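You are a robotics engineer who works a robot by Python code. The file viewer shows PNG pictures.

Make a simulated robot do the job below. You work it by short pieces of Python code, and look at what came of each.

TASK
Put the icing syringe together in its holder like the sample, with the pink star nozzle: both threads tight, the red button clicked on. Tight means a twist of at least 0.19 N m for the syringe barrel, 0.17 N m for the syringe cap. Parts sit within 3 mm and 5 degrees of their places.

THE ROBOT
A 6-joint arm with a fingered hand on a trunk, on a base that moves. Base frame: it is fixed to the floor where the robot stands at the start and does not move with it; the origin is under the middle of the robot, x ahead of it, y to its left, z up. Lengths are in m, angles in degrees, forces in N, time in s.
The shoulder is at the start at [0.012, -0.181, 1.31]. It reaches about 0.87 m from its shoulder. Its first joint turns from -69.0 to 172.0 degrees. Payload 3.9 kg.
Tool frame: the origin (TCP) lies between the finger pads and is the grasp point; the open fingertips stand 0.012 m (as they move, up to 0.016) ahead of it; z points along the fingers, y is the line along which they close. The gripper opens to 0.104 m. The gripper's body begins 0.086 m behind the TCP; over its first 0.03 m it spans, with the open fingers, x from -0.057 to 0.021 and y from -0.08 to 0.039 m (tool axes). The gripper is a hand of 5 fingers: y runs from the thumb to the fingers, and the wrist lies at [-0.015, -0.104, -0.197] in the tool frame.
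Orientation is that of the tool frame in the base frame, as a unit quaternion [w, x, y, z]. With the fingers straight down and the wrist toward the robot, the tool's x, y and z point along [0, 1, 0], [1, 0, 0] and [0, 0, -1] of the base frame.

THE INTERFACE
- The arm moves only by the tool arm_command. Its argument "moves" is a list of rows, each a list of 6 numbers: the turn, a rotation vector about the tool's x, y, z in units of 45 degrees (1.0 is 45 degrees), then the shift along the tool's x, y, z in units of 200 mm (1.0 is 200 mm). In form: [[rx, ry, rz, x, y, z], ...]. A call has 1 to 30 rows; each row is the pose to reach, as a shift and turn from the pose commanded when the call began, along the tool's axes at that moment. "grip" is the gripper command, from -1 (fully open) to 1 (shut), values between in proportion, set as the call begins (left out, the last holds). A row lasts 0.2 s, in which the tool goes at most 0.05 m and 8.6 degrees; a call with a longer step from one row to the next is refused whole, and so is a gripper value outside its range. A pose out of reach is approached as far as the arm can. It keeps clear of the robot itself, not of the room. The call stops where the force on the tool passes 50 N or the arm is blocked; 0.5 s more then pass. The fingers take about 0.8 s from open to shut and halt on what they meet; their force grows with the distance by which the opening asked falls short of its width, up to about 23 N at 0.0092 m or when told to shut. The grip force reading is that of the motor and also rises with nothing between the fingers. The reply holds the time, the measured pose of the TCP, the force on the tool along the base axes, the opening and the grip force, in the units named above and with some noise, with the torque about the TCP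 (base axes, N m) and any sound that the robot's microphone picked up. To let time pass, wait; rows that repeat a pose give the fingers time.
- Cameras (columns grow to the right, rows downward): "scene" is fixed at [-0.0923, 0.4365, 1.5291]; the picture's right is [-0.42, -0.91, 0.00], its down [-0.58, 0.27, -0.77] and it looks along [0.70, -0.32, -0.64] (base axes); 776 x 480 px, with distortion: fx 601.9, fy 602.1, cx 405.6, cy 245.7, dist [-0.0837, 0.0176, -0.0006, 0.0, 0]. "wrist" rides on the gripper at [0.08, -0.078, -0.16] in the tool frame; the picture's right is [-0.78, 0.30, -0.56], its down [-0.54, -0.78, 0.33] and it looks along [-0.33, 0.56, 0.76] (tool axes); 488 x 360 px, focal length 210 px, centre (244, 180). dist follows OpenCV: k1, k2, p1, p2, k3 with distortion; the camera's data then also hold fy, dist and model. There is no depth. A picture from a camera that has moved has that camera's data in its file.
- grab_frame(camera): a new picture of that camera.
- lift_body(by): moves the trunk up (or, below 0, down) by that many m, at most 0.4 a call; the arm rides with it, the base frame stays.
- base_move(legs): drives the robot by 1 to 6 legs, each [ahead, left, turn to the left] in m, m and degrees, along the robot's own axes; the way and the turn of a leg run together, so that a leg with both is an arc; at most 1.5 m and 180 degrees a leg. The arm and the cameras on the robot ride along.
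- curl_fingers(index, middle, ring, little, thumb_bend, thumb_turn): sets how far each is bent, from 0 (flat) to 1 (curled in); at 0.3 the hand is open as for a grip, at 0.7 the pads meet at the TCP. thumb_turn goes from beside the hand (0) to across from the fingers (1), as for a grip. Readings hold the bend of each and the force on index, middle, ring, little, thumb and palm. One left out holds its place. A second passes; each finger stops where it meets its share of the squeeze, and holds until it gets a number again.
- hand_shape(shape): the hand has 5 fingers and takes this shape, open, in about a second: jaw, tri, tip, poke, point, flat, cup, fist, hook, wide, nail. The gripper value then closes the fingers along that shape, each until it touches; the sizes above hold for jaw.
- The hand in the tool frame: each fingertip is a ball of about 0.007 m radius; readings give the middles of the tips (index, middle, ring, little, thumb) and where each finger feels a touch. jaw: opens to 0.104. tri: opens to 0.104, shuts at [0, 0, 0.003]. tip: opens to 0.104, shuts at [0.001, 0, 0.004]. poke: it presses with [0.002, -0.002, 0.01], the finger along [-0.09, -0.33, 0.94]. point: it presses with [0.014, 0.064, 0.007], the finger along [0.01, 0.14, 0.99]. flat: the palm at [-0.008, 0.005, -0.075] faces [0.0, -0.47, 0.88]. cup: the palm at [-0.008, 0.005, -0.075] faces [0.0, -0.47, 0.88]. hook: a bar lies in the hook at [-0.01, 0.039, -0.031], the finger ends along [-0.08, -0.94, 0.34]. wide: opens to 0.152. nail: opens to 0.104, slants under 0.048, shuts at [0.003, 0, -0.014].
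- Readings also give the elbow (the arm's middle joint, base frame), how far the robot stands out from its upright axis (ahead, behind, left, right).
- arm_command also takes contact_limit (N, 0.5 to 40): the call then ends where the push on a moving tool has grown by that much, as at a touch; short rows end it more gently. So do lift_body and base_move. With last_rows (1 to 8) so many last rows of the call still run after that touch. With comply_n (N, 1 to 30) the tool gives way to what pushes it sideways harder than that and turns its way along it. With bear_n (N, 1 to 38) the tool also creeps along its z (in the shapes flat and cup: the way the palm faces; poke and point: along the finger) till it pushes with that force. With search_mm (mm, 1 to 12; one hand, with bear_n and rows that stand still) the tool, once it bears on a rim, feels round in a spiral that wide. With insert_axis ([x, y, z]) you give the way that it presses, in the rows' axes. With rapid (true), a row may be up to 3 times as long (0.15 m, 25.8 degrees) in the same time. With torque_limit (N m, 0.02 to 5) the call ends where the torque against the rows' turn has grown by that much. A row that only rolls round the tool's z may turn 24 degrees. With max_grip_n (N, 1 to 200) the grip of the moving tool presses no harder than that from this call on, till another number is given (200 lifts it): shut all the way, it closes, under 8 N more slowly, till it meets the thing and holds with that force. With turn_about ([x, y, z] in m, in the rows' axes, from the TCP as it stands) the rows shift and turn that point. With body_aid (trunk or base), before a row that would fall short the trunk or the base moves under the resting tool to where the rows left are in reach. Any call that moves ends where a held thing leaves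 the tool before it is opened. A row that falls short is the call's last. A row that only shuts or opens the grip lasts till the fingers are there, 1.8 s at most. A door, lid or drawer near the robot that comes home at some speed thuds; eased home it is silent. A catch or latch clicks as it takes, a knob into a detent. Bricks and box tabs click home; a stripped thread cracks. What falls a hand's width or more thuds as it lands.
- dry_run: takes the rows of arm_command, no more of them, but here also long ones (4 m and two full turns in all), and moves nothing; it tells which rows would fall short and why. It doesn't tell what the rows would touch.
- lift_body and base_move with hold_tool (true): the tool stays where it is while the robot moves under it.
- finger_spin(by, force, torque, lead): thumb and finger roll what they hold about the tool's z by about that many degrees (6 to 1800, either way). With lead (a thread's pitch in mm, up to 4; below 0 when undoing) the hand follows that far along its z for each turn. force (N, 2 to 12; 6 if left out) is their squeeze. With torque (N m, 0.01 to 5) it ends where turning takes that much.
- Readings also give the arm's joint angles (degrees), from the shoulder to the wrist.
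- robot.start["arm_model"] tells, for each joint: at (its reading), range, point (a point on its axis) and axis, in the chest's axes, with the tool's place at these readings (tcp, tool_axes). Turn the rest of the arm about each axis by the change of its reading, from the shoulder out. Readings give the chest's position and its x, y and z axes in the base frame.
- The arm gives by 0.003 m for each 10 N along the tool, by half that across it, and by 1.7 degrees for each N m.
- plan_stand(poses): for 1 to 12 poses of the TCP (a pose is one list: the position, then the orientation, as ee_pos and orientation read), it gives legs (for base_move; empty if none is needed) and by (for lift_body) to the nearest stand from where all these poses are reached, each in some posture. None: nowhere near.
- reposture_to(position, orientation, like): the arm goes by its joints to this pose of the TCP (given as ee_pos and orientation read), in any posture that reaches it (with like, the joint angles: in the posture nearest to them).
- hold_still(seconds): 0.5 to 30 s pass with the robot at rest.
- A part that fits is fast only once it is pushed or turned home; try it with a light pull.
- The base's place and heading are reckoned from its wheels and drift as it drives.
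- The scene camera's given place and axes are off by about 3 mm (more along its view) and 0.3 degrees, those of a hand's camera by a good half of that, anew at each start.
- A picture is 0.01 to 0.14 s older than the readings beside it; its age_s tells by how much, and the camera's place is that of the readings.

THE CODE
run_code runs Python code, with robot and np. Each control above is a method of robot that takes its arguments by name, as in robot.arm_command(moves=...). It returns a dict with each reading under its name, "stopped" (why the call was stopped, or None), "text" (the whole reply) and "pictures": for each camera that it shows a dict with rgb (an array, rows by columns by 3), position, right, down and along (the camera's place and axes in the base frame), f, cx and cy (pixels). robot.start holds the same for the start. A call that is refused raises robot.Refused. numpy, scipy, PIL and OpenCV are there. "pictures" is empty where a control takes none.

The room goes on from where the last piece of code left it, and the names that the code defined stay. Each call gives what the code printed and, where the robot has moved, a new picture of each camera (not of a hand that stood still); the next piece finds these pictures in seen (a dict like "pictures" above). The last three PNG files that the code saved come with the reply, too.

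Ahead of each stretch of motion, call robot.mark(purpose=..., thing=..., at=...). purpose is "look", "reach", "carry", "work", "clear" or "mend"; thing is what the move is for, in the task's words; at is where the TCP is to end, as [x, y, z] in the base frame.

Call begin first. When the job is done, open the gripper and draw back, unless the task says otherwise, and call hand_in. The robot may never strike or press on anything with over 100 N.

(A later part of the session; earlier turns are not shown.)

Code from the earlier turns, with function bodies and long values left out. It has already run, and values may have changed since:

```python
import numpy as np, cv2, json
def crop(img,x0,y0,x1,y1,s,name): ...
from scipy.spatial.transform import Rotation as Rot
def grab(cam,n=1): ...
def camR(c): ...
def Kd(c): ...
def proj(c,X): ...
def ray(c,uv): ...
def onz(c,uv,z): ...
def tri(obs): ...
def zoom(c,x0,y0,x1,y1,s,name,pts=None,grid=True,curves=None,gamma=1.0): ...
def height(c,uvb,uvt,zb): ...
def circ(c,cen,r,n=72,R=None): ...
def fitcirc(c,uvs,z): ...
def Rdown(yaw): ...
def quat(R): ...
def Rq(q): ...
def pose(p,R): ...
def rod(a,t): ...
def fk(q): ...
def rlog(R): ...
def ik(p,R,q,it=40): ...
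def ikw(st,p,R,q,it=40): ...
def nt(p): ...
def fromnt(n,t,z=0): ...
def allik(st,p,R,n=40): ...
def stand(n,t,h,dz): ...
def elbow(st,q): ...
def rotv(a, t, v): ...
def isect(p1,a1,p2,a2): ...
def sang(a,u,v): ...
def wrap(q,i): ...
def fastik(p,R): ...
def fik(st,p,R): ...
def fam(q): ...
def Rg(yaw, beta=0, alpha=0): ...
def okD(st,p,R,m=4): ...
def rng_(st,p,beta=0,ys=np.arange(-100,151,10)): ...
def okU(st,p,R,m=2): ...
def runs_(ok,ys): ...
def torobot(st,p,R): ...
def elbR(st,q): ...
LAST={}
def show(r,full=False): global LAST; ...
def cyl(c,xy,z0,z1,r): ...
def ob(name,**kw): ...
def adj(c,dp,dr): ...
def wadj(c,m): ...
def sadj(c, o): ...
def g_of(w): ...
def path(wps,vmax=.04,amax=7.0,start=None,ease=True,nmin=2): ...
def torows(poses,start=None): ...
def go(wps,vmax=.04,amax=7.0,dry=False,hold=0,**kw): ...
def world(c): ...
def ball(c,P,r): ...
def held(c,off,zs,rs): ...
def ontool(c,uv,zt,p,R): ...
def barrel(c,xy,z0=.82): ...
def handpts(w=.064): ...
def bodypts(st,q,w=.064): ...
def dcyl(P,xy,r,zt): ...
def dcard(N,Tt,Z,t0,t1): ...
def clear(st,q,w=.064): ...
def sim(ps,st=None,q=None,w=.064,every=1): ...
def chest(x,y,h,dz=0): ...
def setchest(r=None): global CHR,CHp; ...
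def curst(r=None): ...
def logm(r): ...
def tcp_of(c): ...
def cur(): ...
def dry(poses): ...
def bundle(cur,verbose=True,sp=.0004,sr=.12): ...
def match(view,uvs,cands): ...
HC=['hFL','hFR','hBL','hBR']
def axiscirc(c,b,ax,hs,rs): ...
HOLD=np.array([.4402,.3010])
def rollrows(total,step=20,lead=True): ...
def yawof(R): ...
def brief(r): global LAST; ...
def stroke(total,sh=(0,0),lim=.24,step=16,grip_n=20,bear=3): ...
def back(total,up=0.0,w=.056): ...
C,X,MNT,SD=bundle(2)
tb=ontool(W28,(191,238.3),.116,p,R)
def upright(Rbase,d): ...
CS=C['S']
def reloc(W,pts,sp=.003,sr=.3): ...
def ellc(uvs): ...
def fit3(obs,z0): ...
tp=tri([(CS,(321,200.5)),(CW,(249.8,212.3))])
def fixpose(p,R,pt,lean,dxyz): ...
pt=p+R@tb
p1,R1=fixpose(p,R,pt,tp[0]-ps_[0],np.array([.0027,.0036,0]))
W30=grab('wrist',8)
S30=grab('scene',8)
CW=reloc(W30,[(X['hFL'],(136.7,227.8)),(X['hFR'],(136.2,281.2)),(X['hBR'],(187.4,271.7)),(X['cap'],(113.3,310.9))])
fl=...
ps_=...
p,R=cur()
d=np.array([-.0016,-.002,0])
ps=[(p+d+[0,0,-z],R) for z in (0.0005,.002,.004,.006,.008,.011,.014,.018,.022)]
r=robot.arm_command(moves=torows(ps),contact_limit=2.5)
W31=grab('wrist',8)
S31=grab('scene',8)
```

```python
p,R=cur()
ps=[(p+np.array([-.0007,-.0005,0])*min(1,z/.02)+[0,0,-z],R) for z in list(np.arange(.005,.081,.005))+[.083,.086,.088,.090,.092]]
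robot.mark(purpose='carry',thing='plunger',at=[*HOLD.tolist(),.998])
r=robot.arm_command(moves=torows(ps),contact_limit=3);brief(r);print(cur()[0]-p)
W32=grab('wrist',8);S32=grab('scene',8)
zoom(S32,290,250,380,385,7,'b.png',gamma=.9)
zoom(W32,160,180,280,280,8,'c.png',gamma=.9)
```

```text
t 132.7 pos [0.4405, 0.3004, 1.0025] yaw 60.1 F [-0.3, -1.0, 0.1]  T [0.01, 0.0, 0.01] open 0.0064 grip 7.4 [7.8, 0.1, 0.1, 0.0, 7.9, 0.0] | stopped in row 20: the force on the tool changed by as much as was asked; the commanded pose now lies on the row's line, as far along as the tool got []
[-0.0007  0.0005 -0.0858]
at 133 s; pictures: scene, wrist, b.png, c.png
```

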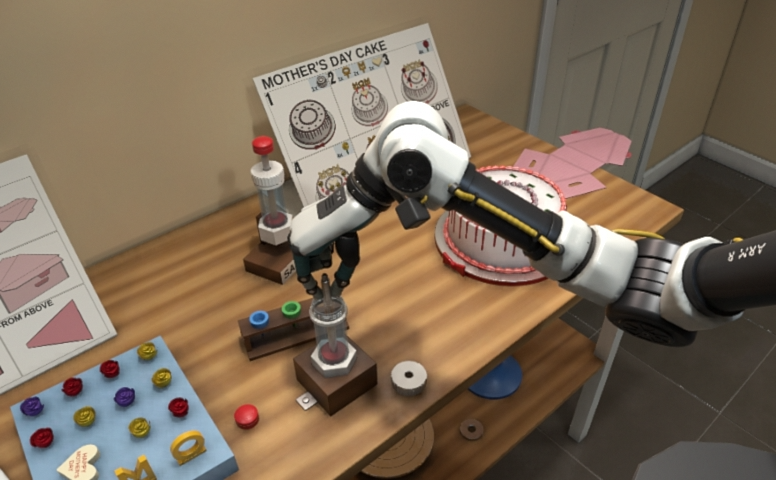

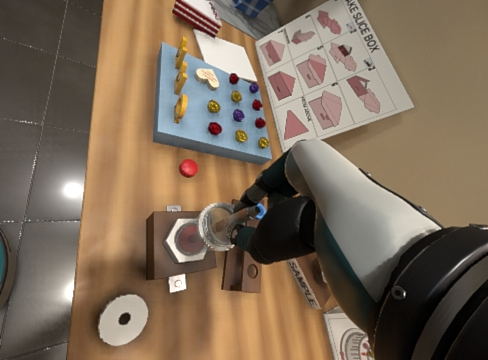

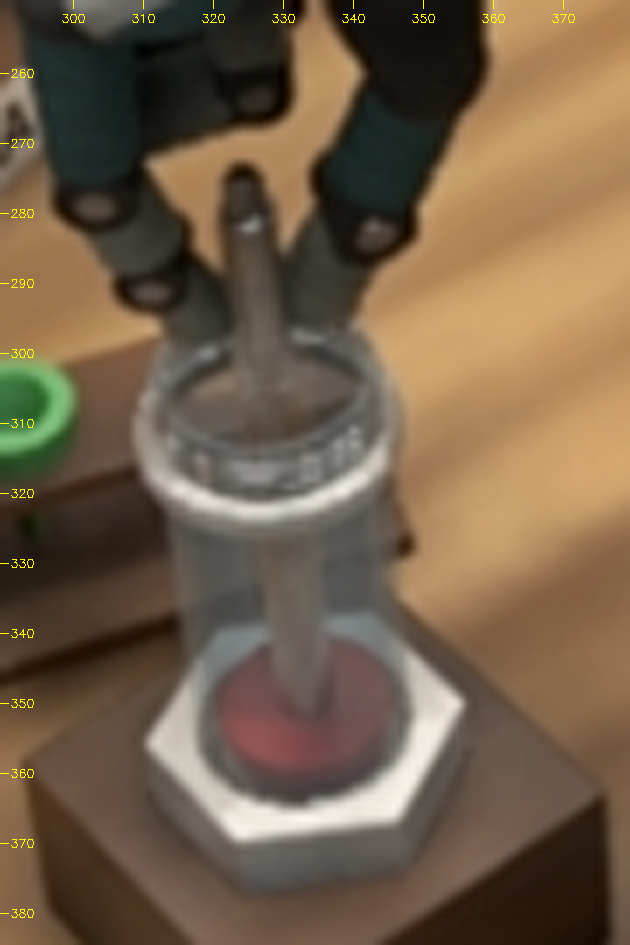

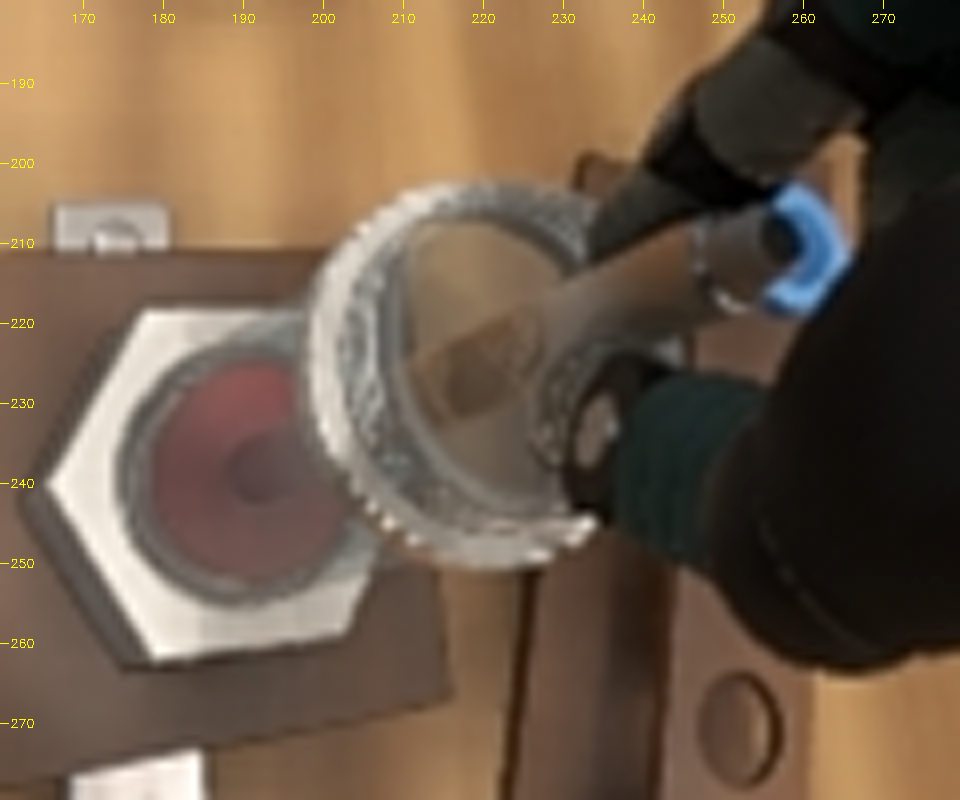

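```python
CAP=X['cap'][:2].copy();RC=Rg(-5)
p,R=cur()
ps=[(p,R),(p+[0,0,.01],R),(p+[0,0,.03],R),(p+[0,0,.048],R)]
ps+=path([(np.r_[p[:2]+.45*(CAP-p[:2]),1.055],Rg(40)),(np.r_[CAP+[-.005,-.005],1.0],Rg(12)),([*CAP,.895],RC)],vmax=.035,amax=7.5,start=ps[-1])
q=np.array(LAST['joint angles'],float);ST=curst()
def dsyr(st,q,w,ztop=1.028):
    P,rr=bodypts(st,q,w);return int(1e3*(np.minimum(np.minimum(dcyl(P,HOLD,.026,.985),dcyl(P,HOLD,.006,ztop)),dcyl(P,HOLD,.055,.87))-rr).min())
out=[]
for a,b in ps:
    q,e=ikw(ST,a,b,q);out.append(dsyr(ST,q,.036))
print(out)
d=dry(ps)
if 'every row is in reach' in d['text']:
    robot.mark(purpose='reach',thing='syringe cap',at=[*CAP.tolist(),.833])
    r=robot.arm_command(moves=torows(ps),grip=g_of(.036));brief(r)
    r=robot.hand_shape(shape='tri');brief(r)
    W33=grab('wrist',8);S33=grab('scene',8)
    zoom(W33,160,180,270,280,9,'a.png',curves=cyl(W33,CAP,.82,.836,.026),gamma=.9)
```

```text
[5, 10, 10, 17, 16, 14, 18, 23, 28, 42, 48, 38, 36, 35, 28]
every row is in reach
t 137.4 pos [0.3967, 0.2045, 0.8932] yaw -4.8 F [-0.4, 0.4, -0.4]  T [-0.02, 0.01, 0.01] open 0.0363 grip 0.0 [0.0, 0.1, 0.0, 0.0, 0.0, 0.0] | None []
t 138.3 pos [0.3968, 0.2045, 0.8933] yaw -4.8 F [1.2, 0.4, 1.2]  T [-0.02, 0.01, -0.02] open 0.0945 grip 0.1 [0.1, 0.1, 0.1, 0.0, 0.0, 0.0] | None []
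at 142 s; pictures: scene, wrist, a.png
```

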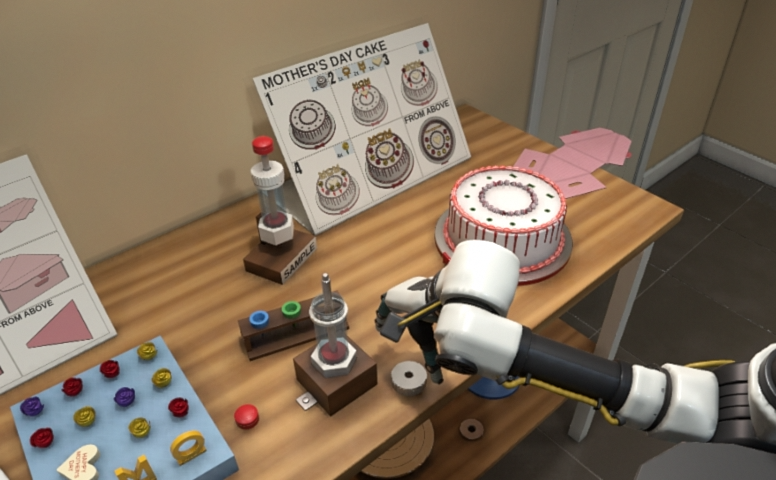

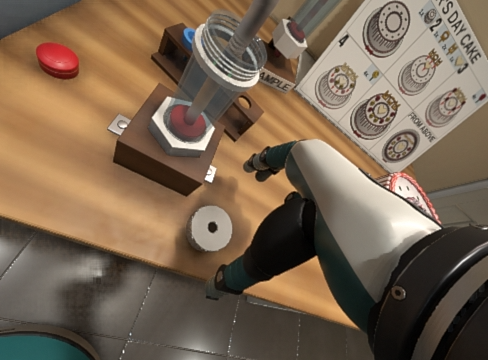

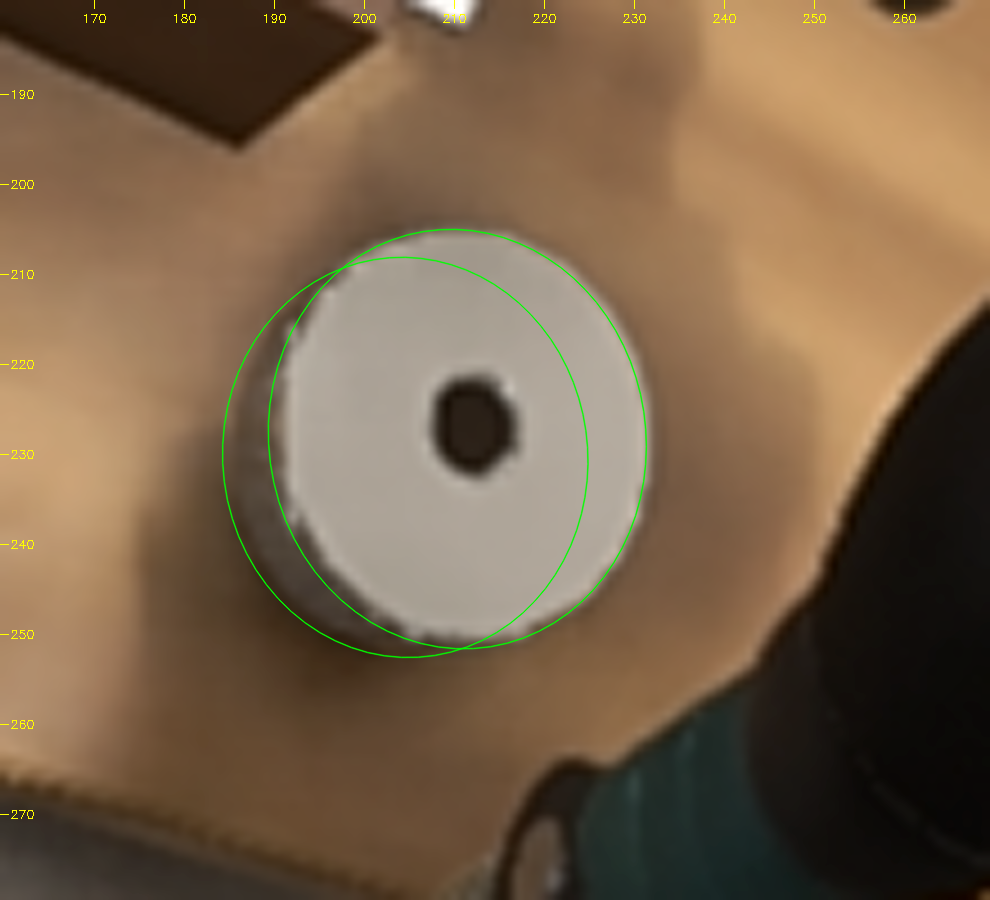

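```python
a=onz(W33,(211.9,226.8),.836);print(a)
pc=np.array([*a[:2],.8345])-RC@np.array([.0012,-.0005,0])
robot.mark(purpose='reach',thing='syringe cap',at=pc.tolist())
r=go([(pc+[0,0,.03],RC),(pc,RC)],vmax=.012,grip=g_of(.068),contact_limit=3);print(r['fingertips'])
W34=grab('wrist',8);p,R=tcp_of(W34);print(pc,p)
zoom(W34,190,160,290,280,8,'a.png',curves=cyl(W34,a[:2],.82,.836,.0255),gamma=.9)
```

```text
[0.3992 0.2049 0.836 ]
{'time_s': 145.7, 'stopped': None, 'ee_pos': [0.4, 0.2017, 0.8336], 'orientation': [0.002, 0.635, 0.772, -0.001], 'force': [0.7, -1.1, -0.5], 'wrist_torque': [0.01, -0.03, -0.03], 'opening': 0.0687, 'grasp_force': 0.1, 'finger forces': [0.0, 0.0, 0.0, 0.0, 0.0, 0.1], 'joint angles': [-7.0, 13.5, 0.0, 101.2, -11.2, -65.4, 43.0], 'robot x, y, heading': [-0.1328, 0.1537, 47.2], 'trunk travel left (down, up)': [-0.441, 0.016]}
[[0.0087, 0.0413, 0.0039], [-0.0091, 0.0409, 0.0039], [-0.0248, -0.0066, -0.0546], [-0.0373, -0.0081, -0.0627], [0.0002, -0.0422, 0.003]]
[0.3999 0.2038 0.8345] [0.4002 0.2015 0.8341]
at 146 s; pictures: scene, wrist, a.png
```

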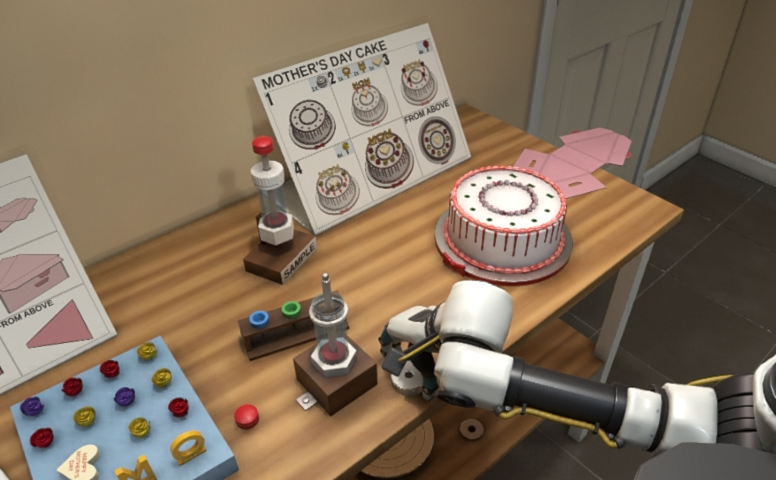

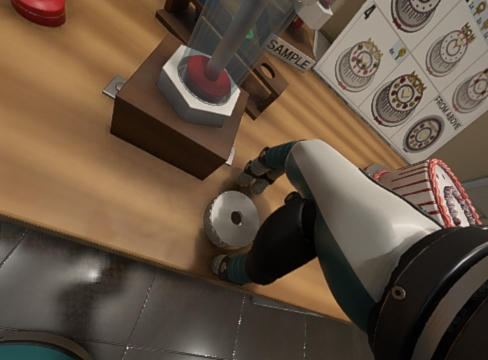

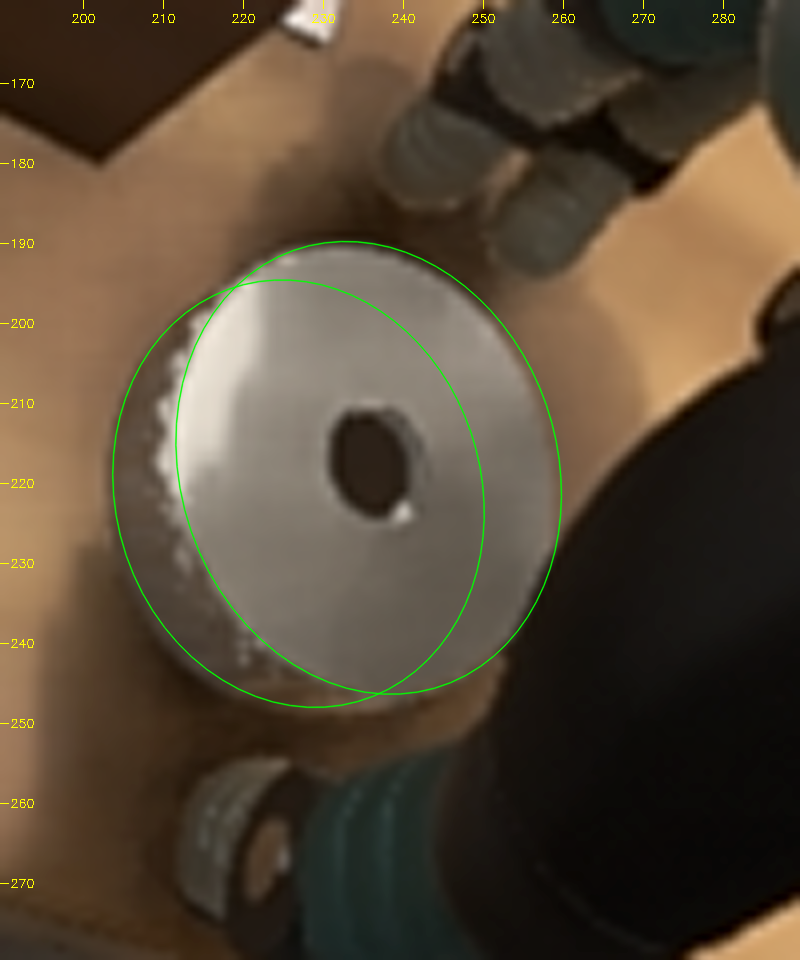

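```python
o=ontool(W34,(236.7,217.5),p[2]-.836,p,R);print(o)
sh=o[:2]-np.array([.0012,-.001])
row=[0.,0.,0.,float(.8*sh[0]/.2),float(.5*sh[1]/.2),0.]
robot.mark(purpose='reach',thing='syringe cap',at=pc.tolist())
r=robot.arm_command(moves=[row]*6,grip=1,max_grip_n=12);brief(r);print(r['fingertips'],r.get('touch'))
W35=grab('wrist',8);p,R=tcp_of(W35);PCAP=p.copy()
zoom(W35,190,160,290,280,8,'a.png',curves=cyl(W35,a[:2],.82,.836,.0255),gamma=.9)
```

```text
[ 0.0038 -0.0012 -0.0019]
t 147.4 pos [0.4, 0.2042, 0.8335] yaw -5.3 F [0.2, 0.6, 0.3] [-0.01, -0.05, 0.03] T [-0.01, -0.03, -0.02] open 0.0421 grip 12.2 [5.4, 4.8, 0.0, 0.0, 10.1, 0.0] | None []
[[0.0088, 0.0283, 0.004], [-0.0091, 0.0276, 0.0041], [-0.0249, -0.0071, -0.0585], [-0.0358, -0.0079, -0.0652], [0.0002, -0.031, 0.0031]] [[0.0074, 0.0227, 0.0035], [-0.0067, 0.0221, 0.0036], None, None, [-0.0002, -0.0267, 0.0032]]
at 147 s; pictures: scene, wrist, a.png
```

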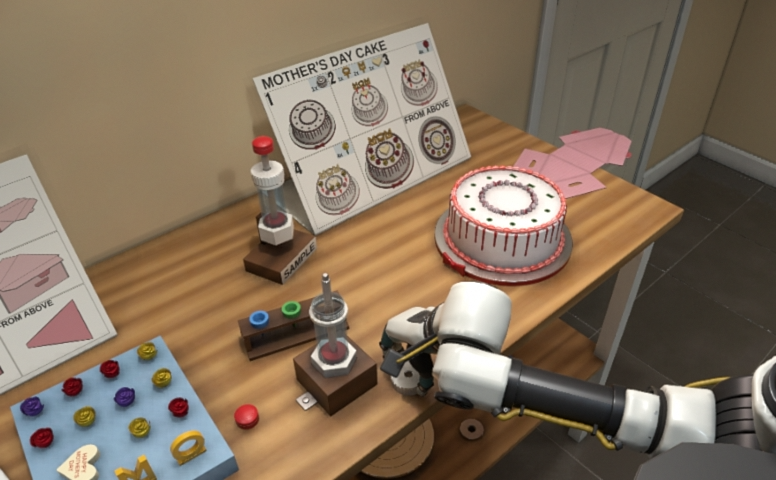

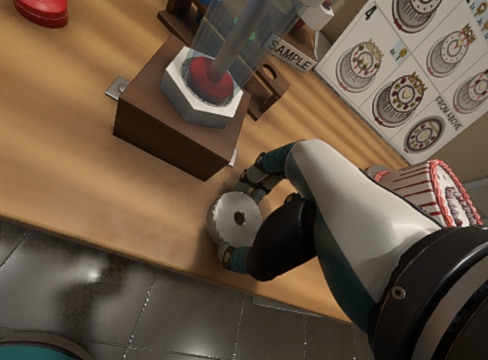

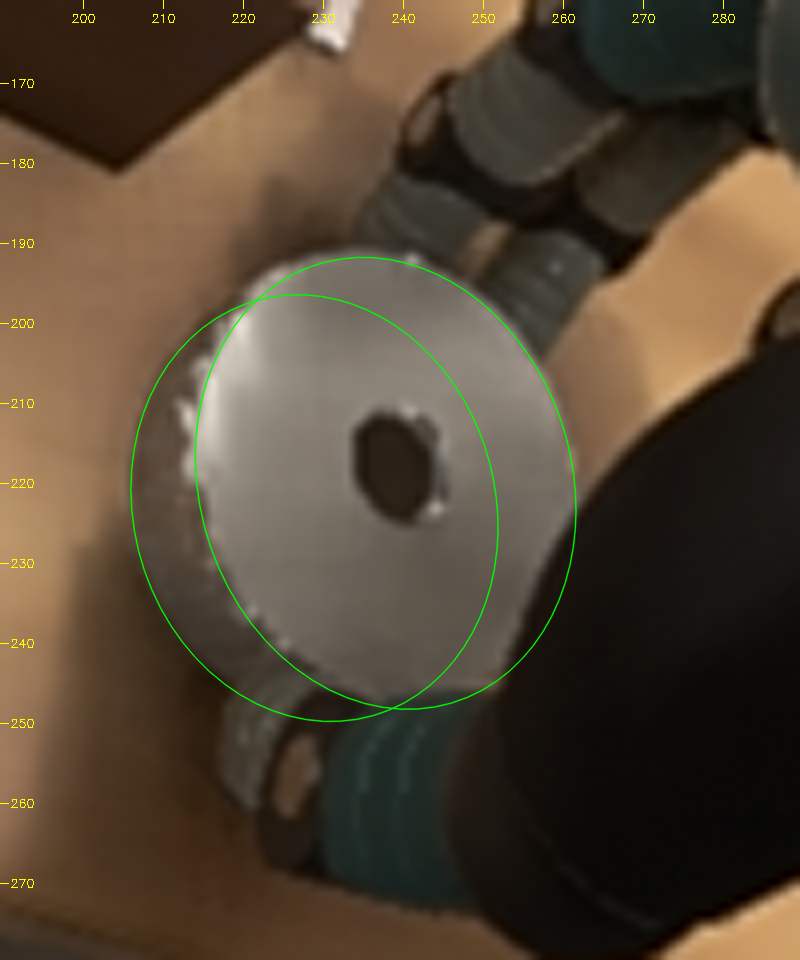

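```python
S35=grab('scene',8)
p,R=tcp_of(W35);capt=ontool(W35,(239.8,218.2),p[2]-.836,p,R);print(capt)
capn=R.T@np.array([0,0,-1.]);print('cap lean in tool',np.degrees(capn[:2]))
HOLD=np.array([.440,.300]);RH=upright(Rg(98),capn)
ph=np.array([*HOLD,1.046])-RH@np.array([capt[0],capt[1],0])
wp=[(p+[0,0,.025],R),(p+[0,0,.12],Rg(10)),(np.r_[p[:2]+.2*(ph-p)[:2],1.03],Rg(45)),(np.r_[p[:2]+.65*(ph-p)[:2],1.058],Rg(75)),(ph+[0,0,.008],Rg(94)),(ph,RH)]
ps=path(wp,vmax=.03,amax=7.5)
q=np.array(LAST['joint angles'],float);ST=curst();out=[]
for a,b in ps:
    q,e=ikw(ST,a,b,q);out.append((dsyr(ST,q,.046),round(np.linalg.norm(a[:2]-HOLD),3),round(a[2],3)))
print(out,q)
d=dry(ps)
if 'every row is in reach' in d['text']:
    robot.mark(purpose='carry',thing='syringe cap',at=[*HOLD.tolist(),.993])
    r=robot.arm_command(moves=torows(ps));brief(r);print(r['fingertips'])
    W36=grab('wrist',8);S36=grab('scene',8)
    zoom(W36,130,170,280,310,7,'a.png',gamma=.9,pts=[proj(wadj(W36,MNT),X[k])[0] for k in HC])
    zoom(S36,285,230,365,335,9,'b.png',gamma=.9)
    zoom(S35,300,262,360,335,12,'c.png',gamma=.9)
```

```text
[ 0.0005 -0.0001 -0.0016]
cap lean in tool [ 0.2296 -0.3209]
[(12, np.float64(0.104), np.float64(0.85)), (18, np.float64(0.104), np.float64(0.879)), (31, np.float64(0.104), np.float64(0.907)), (28, np.float64(0.104), np.float64(0.936)), (26, np.float64(0.102), np.float64(0.96)), (23, np.float64(0.098), np.float64(0.975)), (23, np.float64(0.094), np.float64(0.99)), (28, np.float64(0.09), np.float64(1.006)), (29, np.float64(0.085), np.float64(1.021)), (28, np.float64(0.078), np.float64(1.033)), (22, np.float64(0.067), np.float64(1.04)), (16, np.float64(0.056), np.float64(1.046)), (15, np.float64(0.045), np.float64(1.053)), (18, np.float64(0.033), np.float64(1.058)), (18, np.float64(0.019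), np.float64(1.056)), (23, np.float64(0.006), np.float64(1.055)), (22, np.float64(0.0), np.float64(1.05)), (20, np.float64(0.0), np.float64(1.046))] [  33.0307   33.0625    0.       91.1317   68.4476 -104.0464  -51.9903]
every row is in reach
t 152.1 pos [0.4415, 0.3003, 1.0459] yaw 97.9 F [-0.7, -0.2, 0.7]  T [0.01, -0.03, -0.03] open 0.0419 grip 12.0 [6.0, 5.3, 0.0, 0.0, 11.3, 0.0] | None []
[[0.0096, 0.0266, 0.0038], [-0.0097, 0.0254, 0.0035], [-0.0253, -0.0038, -0.0658], [-0.0366, -0.0053, -0.0709], [0.0002, -0.031, 0.0031]]
at 152 s; pictures: scene, wrist, a.png, b.png, c.png
```

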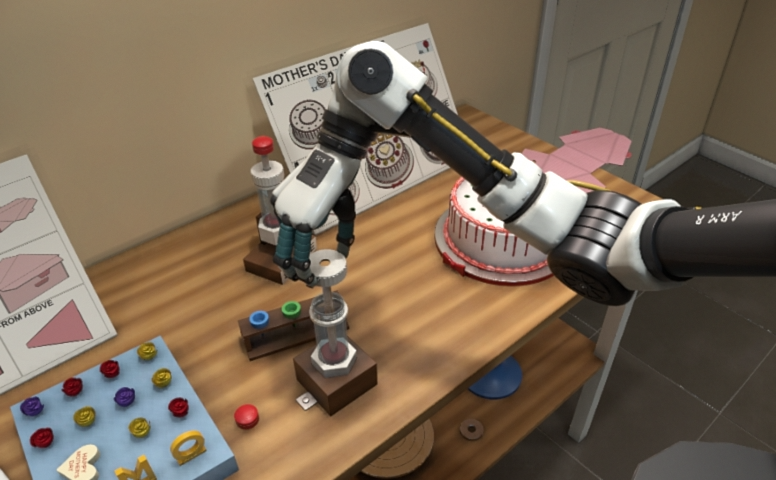

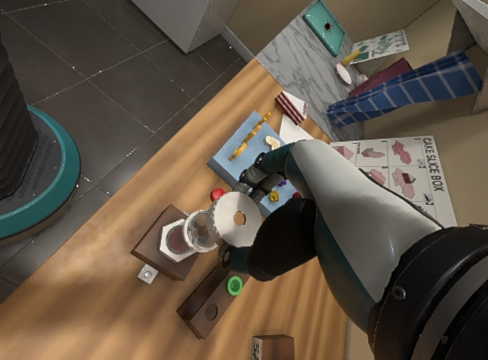

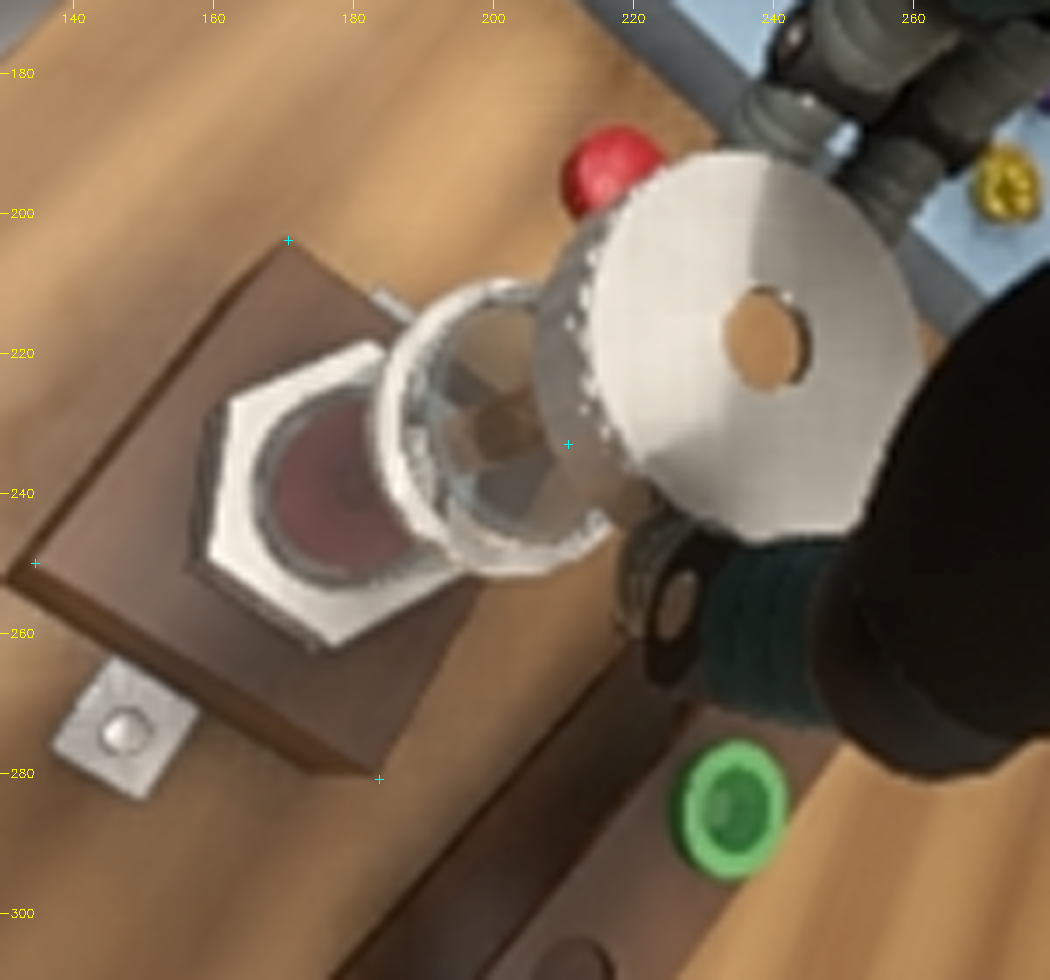

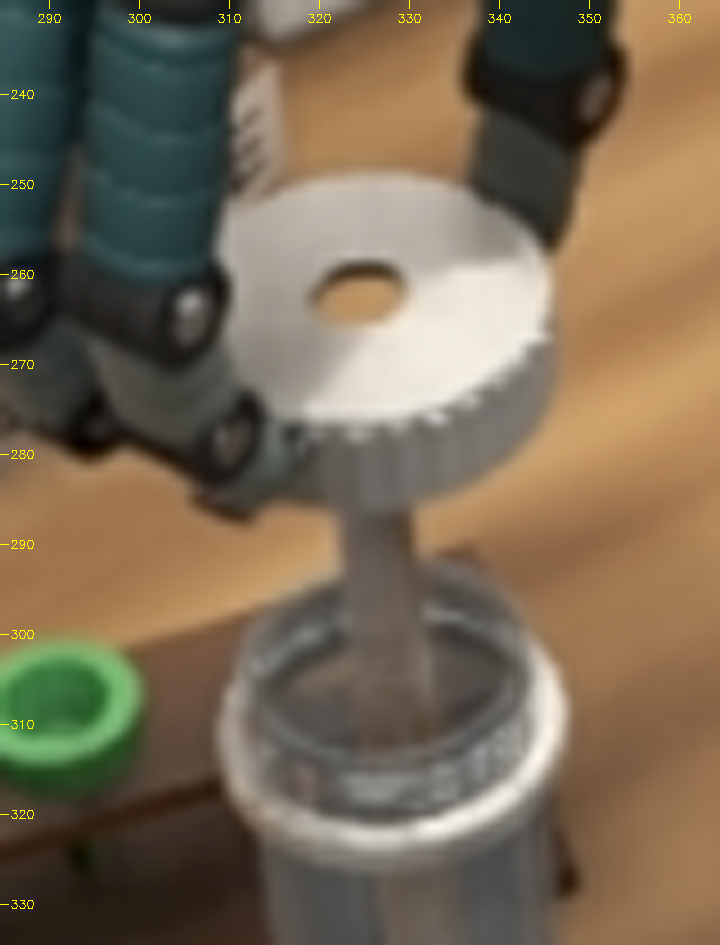

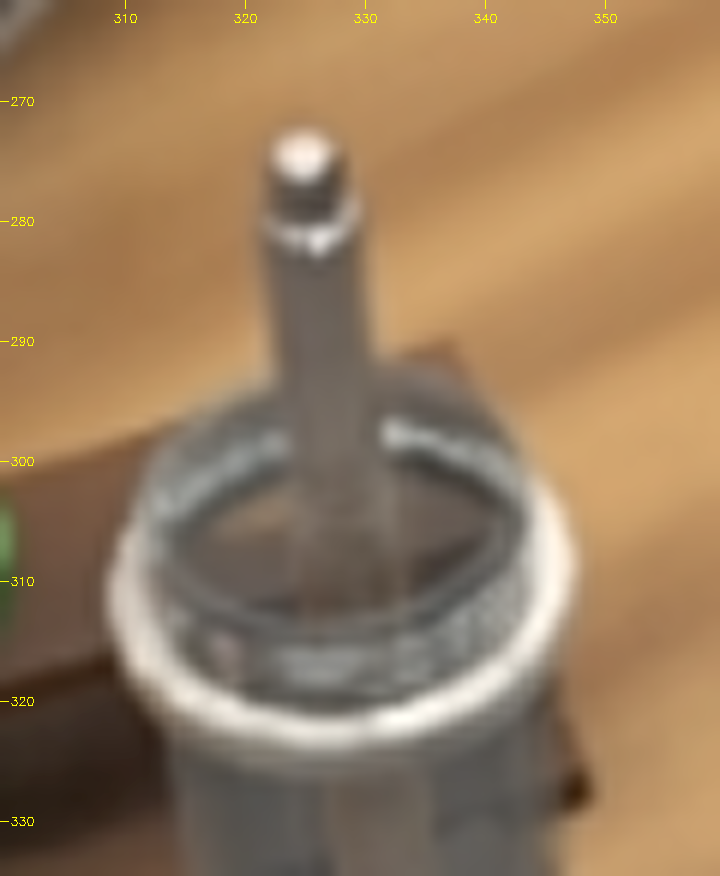

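```python
CW=reloc(W36,[(X['hFL'],(170.5,204)),(X['hFR'],(134.7,250)),(X['hBR'],(183.7,280.2)),(X['button'],(217.5,194.3))])
fl=fit3([(CS,[(308.5,311),(347.7,308.5),(327,323.8),(314.5,320.3),(341,319.5),(345,301.5)]),(CW,[(182.5,229),(201,209.2),(203,252),(187,216.5),(189,245.5),(213,249)])],.97)
ch=tri([(CS,(324.5,262)),(CW,(239.6,218))]);print(fl,ch,(ch[0]-fl[0])*1e3)
for z in (1.025,1.027,1.029): print(z,onz(CS,(324.8,274.6),z)-fl[0])
pis=tri([(CS,(332.8,351)),(CW,(180.8,239))]);print('piston',pis,pis[0]-fl[0])
```

```text
reloc [-2.803  -1.1206  1.7642] [ 0.1639 -0.3106 -0.9045] res [-0.7 -0.4 -0.1  0.   0.1 -0.4  0.9  1. ]
(array([0.4398, 0.2996, 0.9711]), np.float64(0.0252), np.float64(0.5)) (array([0.4409, 0.2972, 1.0507]), [array([-0.06, -0.05]), array([-0.1, -0. ])]) [ 1.0412 -2.4612 79.6484]
1.025 [ 0.0071 -0.0026  0.0539]
1.027 [ 0.0049 -0.002   0.0559]
1.029 [ 0.0027 -0.0015  0.0579]
piston (array([0.4407, 0.3001, 0.8883]), [array([0.16, 0.06]), array([ 0.16, -0.02])]) [ 0.0009  0.0005 -0.0827]
at 152 s; pictures: none, as the robot has not moved
```

```python
CW=reloc(W36,[(X['hFL'],(170.5,204)),(X['hFR'],(134.7,250)),(X['hBR'],(183.7,280.2))],sr=.2)
fl=fit3([(CS,[(308.5,311),(347.7,308.5),(327,323.8),(314.5,320.3),(341,319.5),(345,301.5)]),(CW,[(182.5,229),(201,209.2),(203,252),(187,216.5),(189,245.5),(213,249)])],.97)
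ch=tri([(CS,(324.5,262)),(CW,(239.6,218))]);print(fl,ch,(ch[0]-fl[0])*1e3)
pis=tri([(CS,(332.8,351)),(CW,(180.8,239))]);print('piston',pis,pis[0]-fl[0])
print('stand tip',height(CS,(413.8,295.3),(414.9,228.3),.8303),height(CS,(413.8,295.3),(414.8,232.5),.8303))
print(onz(CS,(325.5,279.7),pis[0][2]+.1318)-fl[0],onz(CS,(324.8,274.6),pis[0][2]+.140)-fl[0])
print(tcp_of(W36)[0])
zoom(W36,180,200,235,255,16,'a.png',gamma=.9,curves=[circ(CW,[*fl[0][:2],z],.005) for z in (.96,.98,1.0,1.02)])
```

```text
reloc [-0.0826 -0.662   2.1216] [ 0.0059  0.0191 -0.1108] res [ 0.1 -0.1  0.1 -0.1 -0.1  0.2]
(array([0.4396, 0.2997, 0.9713]), np.float64(0.0252), np.float64(0.39)) (array([0.441 , 0.2973, 1.0509]), [array([-0.22, -0.17]), array([-0.37, -0.01])]) [ 1.3744 -2.4232 79.5428]
piston (array([0.4401, 0.3001, 0.8889]), [array([0.26, 0.1 ]), array([ 0.27, -0.03])]) [ 0.0005  0.0004 -0.0824]
stand tip (array([0.5474, 0.1263, 0.8303]), np.float64(0.9709), np.float64(0.42)) (array([0.5474, 0.1263, 0.8303]), np.float64(0.9628), np.float64(0.36))
[ 0.0026 -0.0016  0.0494] [ 0.0031 -0.0016  0.0576]
[0.441  0.299  1.0458]
at 152 s; pictures: a.png
```

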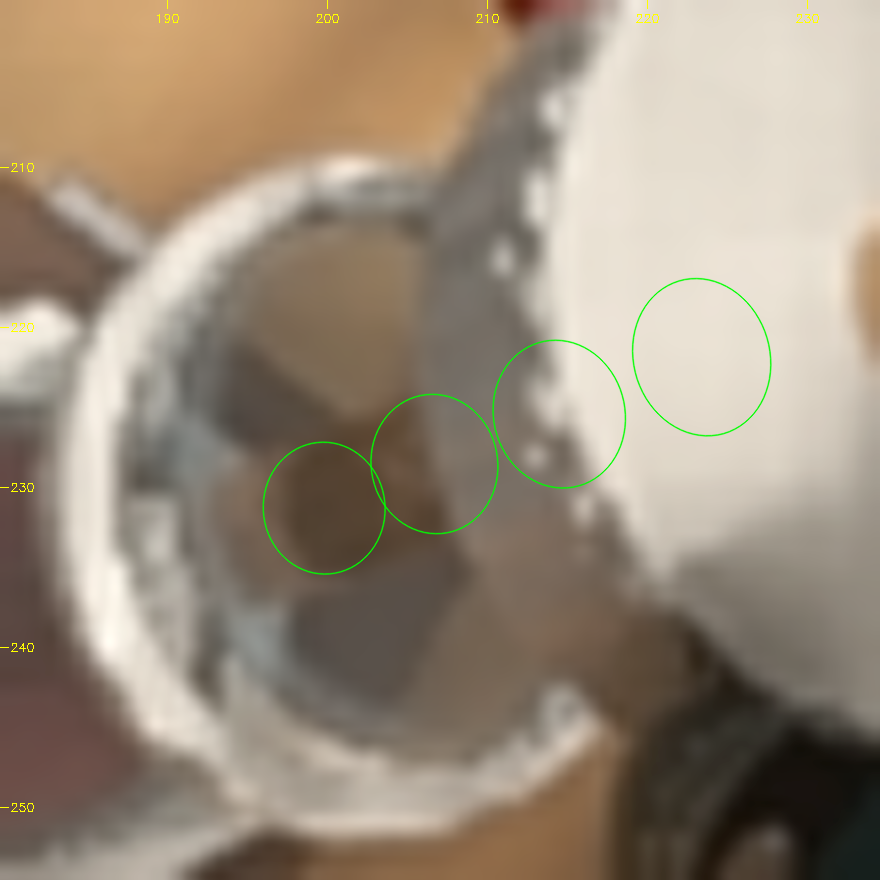

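```python
p,R=cur()
d=np.array([.0008,.0012,0])
ps=[(p+d+[0,0,-z],R) for z in (.003,.008,.013,.017,.020,.023,.026,.029,.032,.036,.040)]
robot.mark(purpose='carry',thing='syringe cap',at=[*HOLD.tolist(),.993])
r=robot.arm_command(moves=torows(ps),contact_limit=2.5);brief(r);print(cur()[0]-p)
W37=grab('wrist',8);S37=grab('scene',8)
zoom(W37,130,170,280,310,7,'a.png',gamma=.9,pts=[proj(wadj(W37,MNT),X[k])[0] for k in HC])
zoom(S37,290,255,365,340,11,'b.png',gamma=.9)
```

```text
t 154.7 pos [0.4422, 0.3026, 1.0044] yaw 97.9 F [-1.4, -0.2, -0.5]  T [0.0, 0.01, 0.01] open 0.0419 grip 11.8 [6.0, 5.4, 0.0, 0.0, 11.3, 0.0] | None []
[ 0.001   0.003  -0.0414]
at 155 s; pictures: scene, wrist, a.png, b.png
```

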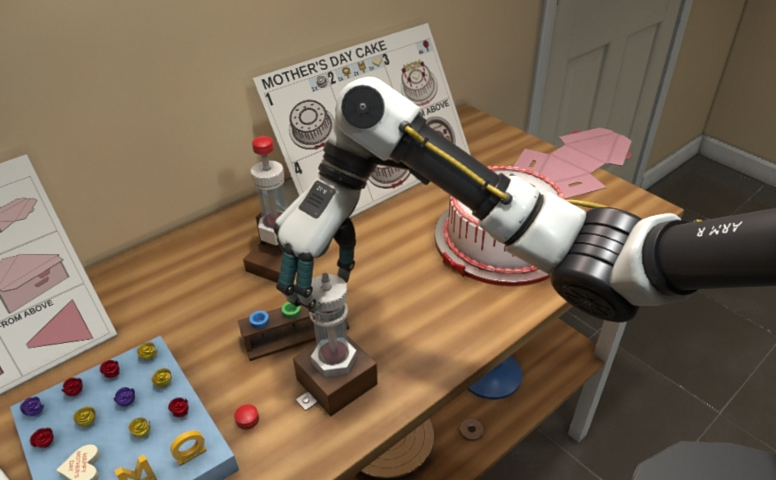

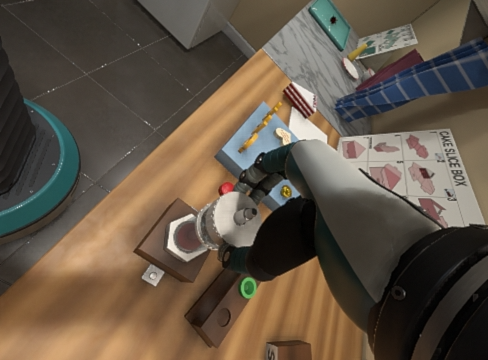

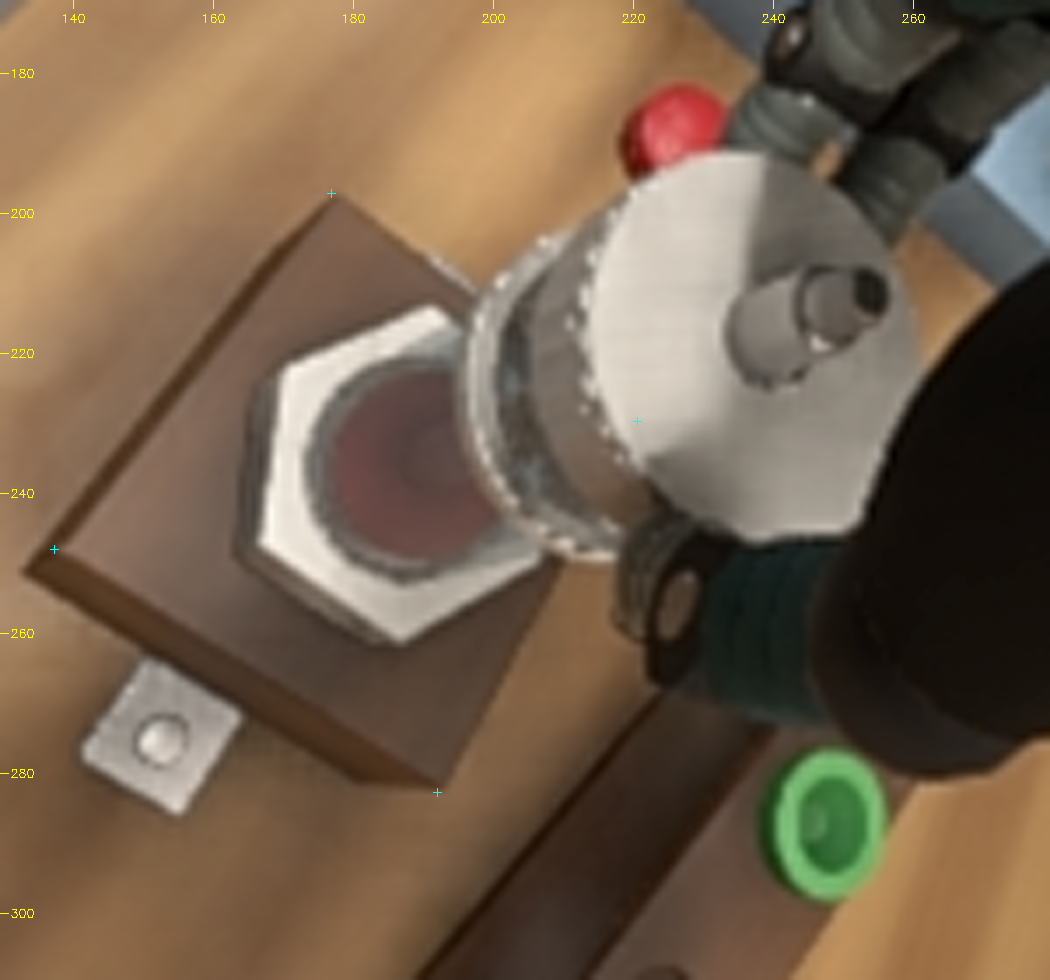

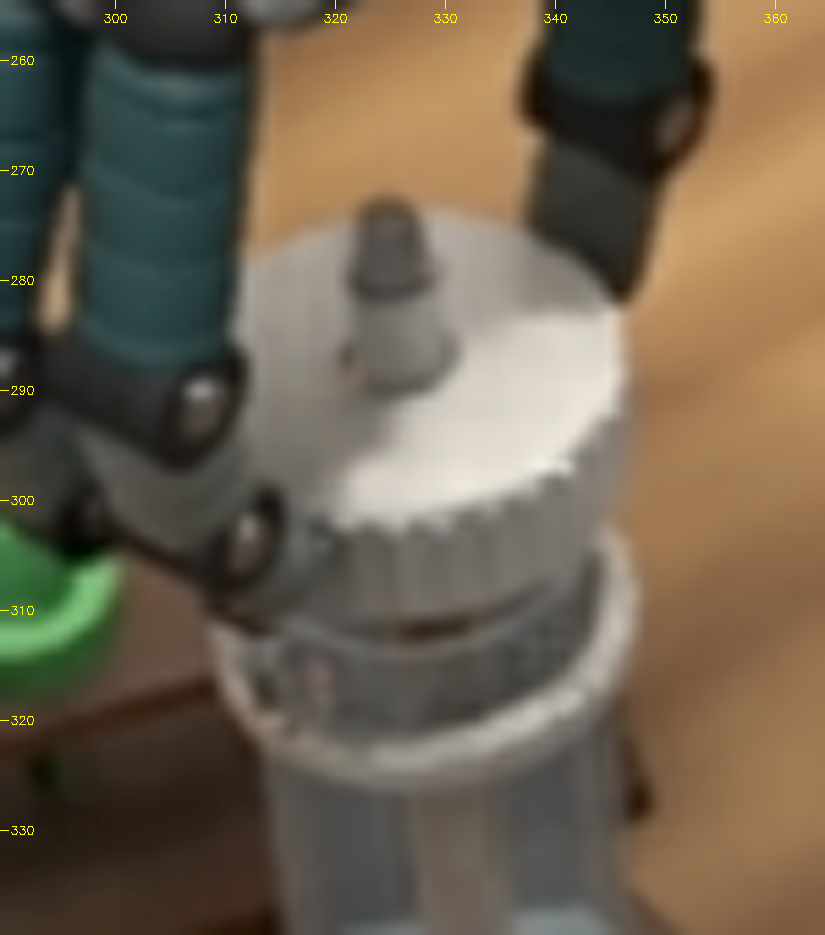

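```python
CW=reloc(W37,[(X['hFL'],(177.5,197)),(X['hFR'],(138,248)),(X['hBR'],(192.5,282.3))],sr=.2)
fl=fit3([(CS,[(308.5,311),(347.5,308.5),(327,323.9),(314.5,320.3),(341,319.5)]),(CW,[(195.7,224),(199.5,210.5),(208,203),(199,239),(210,249)])],.97)
ch=tri([(CS,(325.8,286.8)),(CW,(239.6,218))]);off=ch[0]-fl[0];print(fl,ch,off*1e3)
p,R=cur()
d=-np.clip(np.r_[off[:2],0],-.003,.003)*.9
ps=[(p+d+[0,0,-z],R) for z in (.002,.005,.007,.009,.0105,.012,.0135,.015,.0165,.018)]
robot.mark(purpose='carry',thing='syringe cap',at=[*HOLD.tolist(),.993])
r=robot.arm_command(moves=torows(ps),contact_limit=3);brief(r);print(d,cur()[0]-p)
W38=grab('wrist',8);S38=grab('scene',8)
zoom(W38,130,170,280,310,7,'a.png',gamma=.9,pts=[proj(wadj(W38,MNT),X[k])[0] for k in HC])
zoom(S38,290,255,365,340,11,'b.png',gamma=.9)
```

```text
reloc [-0.4197 -0.6547  0.3721] [-0.034  -0.0151 -0.0205] res [-0.1  0.1  0.  -0.2  0.1  0.1]
(array([0.4407, 0.2996, 0.9703]), np.float64(0.0253), np.float64(0.45)) (array([0.4413, 0.2991, 1.0098]), [array([-0.02, -0.02]), array([-0.03, -0.  ])]) [ 0.5993 -0.5374 39.531 ]
t 157.0 pos [0.4417, 0.3009, 0.9931] yaw 97.9 F [-0.3, 0.7, -0.1]  T [0.08, 0.03, 0.02] open 0.0418 grip 11.9 [6.5, 5.8, 0.1, 0.0, 11.6, 0.0] | stopped in row 9: the force on the tool changed by as much as was asked; the commanded pose now lies on the row's line, as far along as the tool got []
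[-0.0005  0.0005 -0.    ] [-0.0014 -0.0006 -0.0107]
at 157 s; pictures: scene, wrist, a.png, b.png
```

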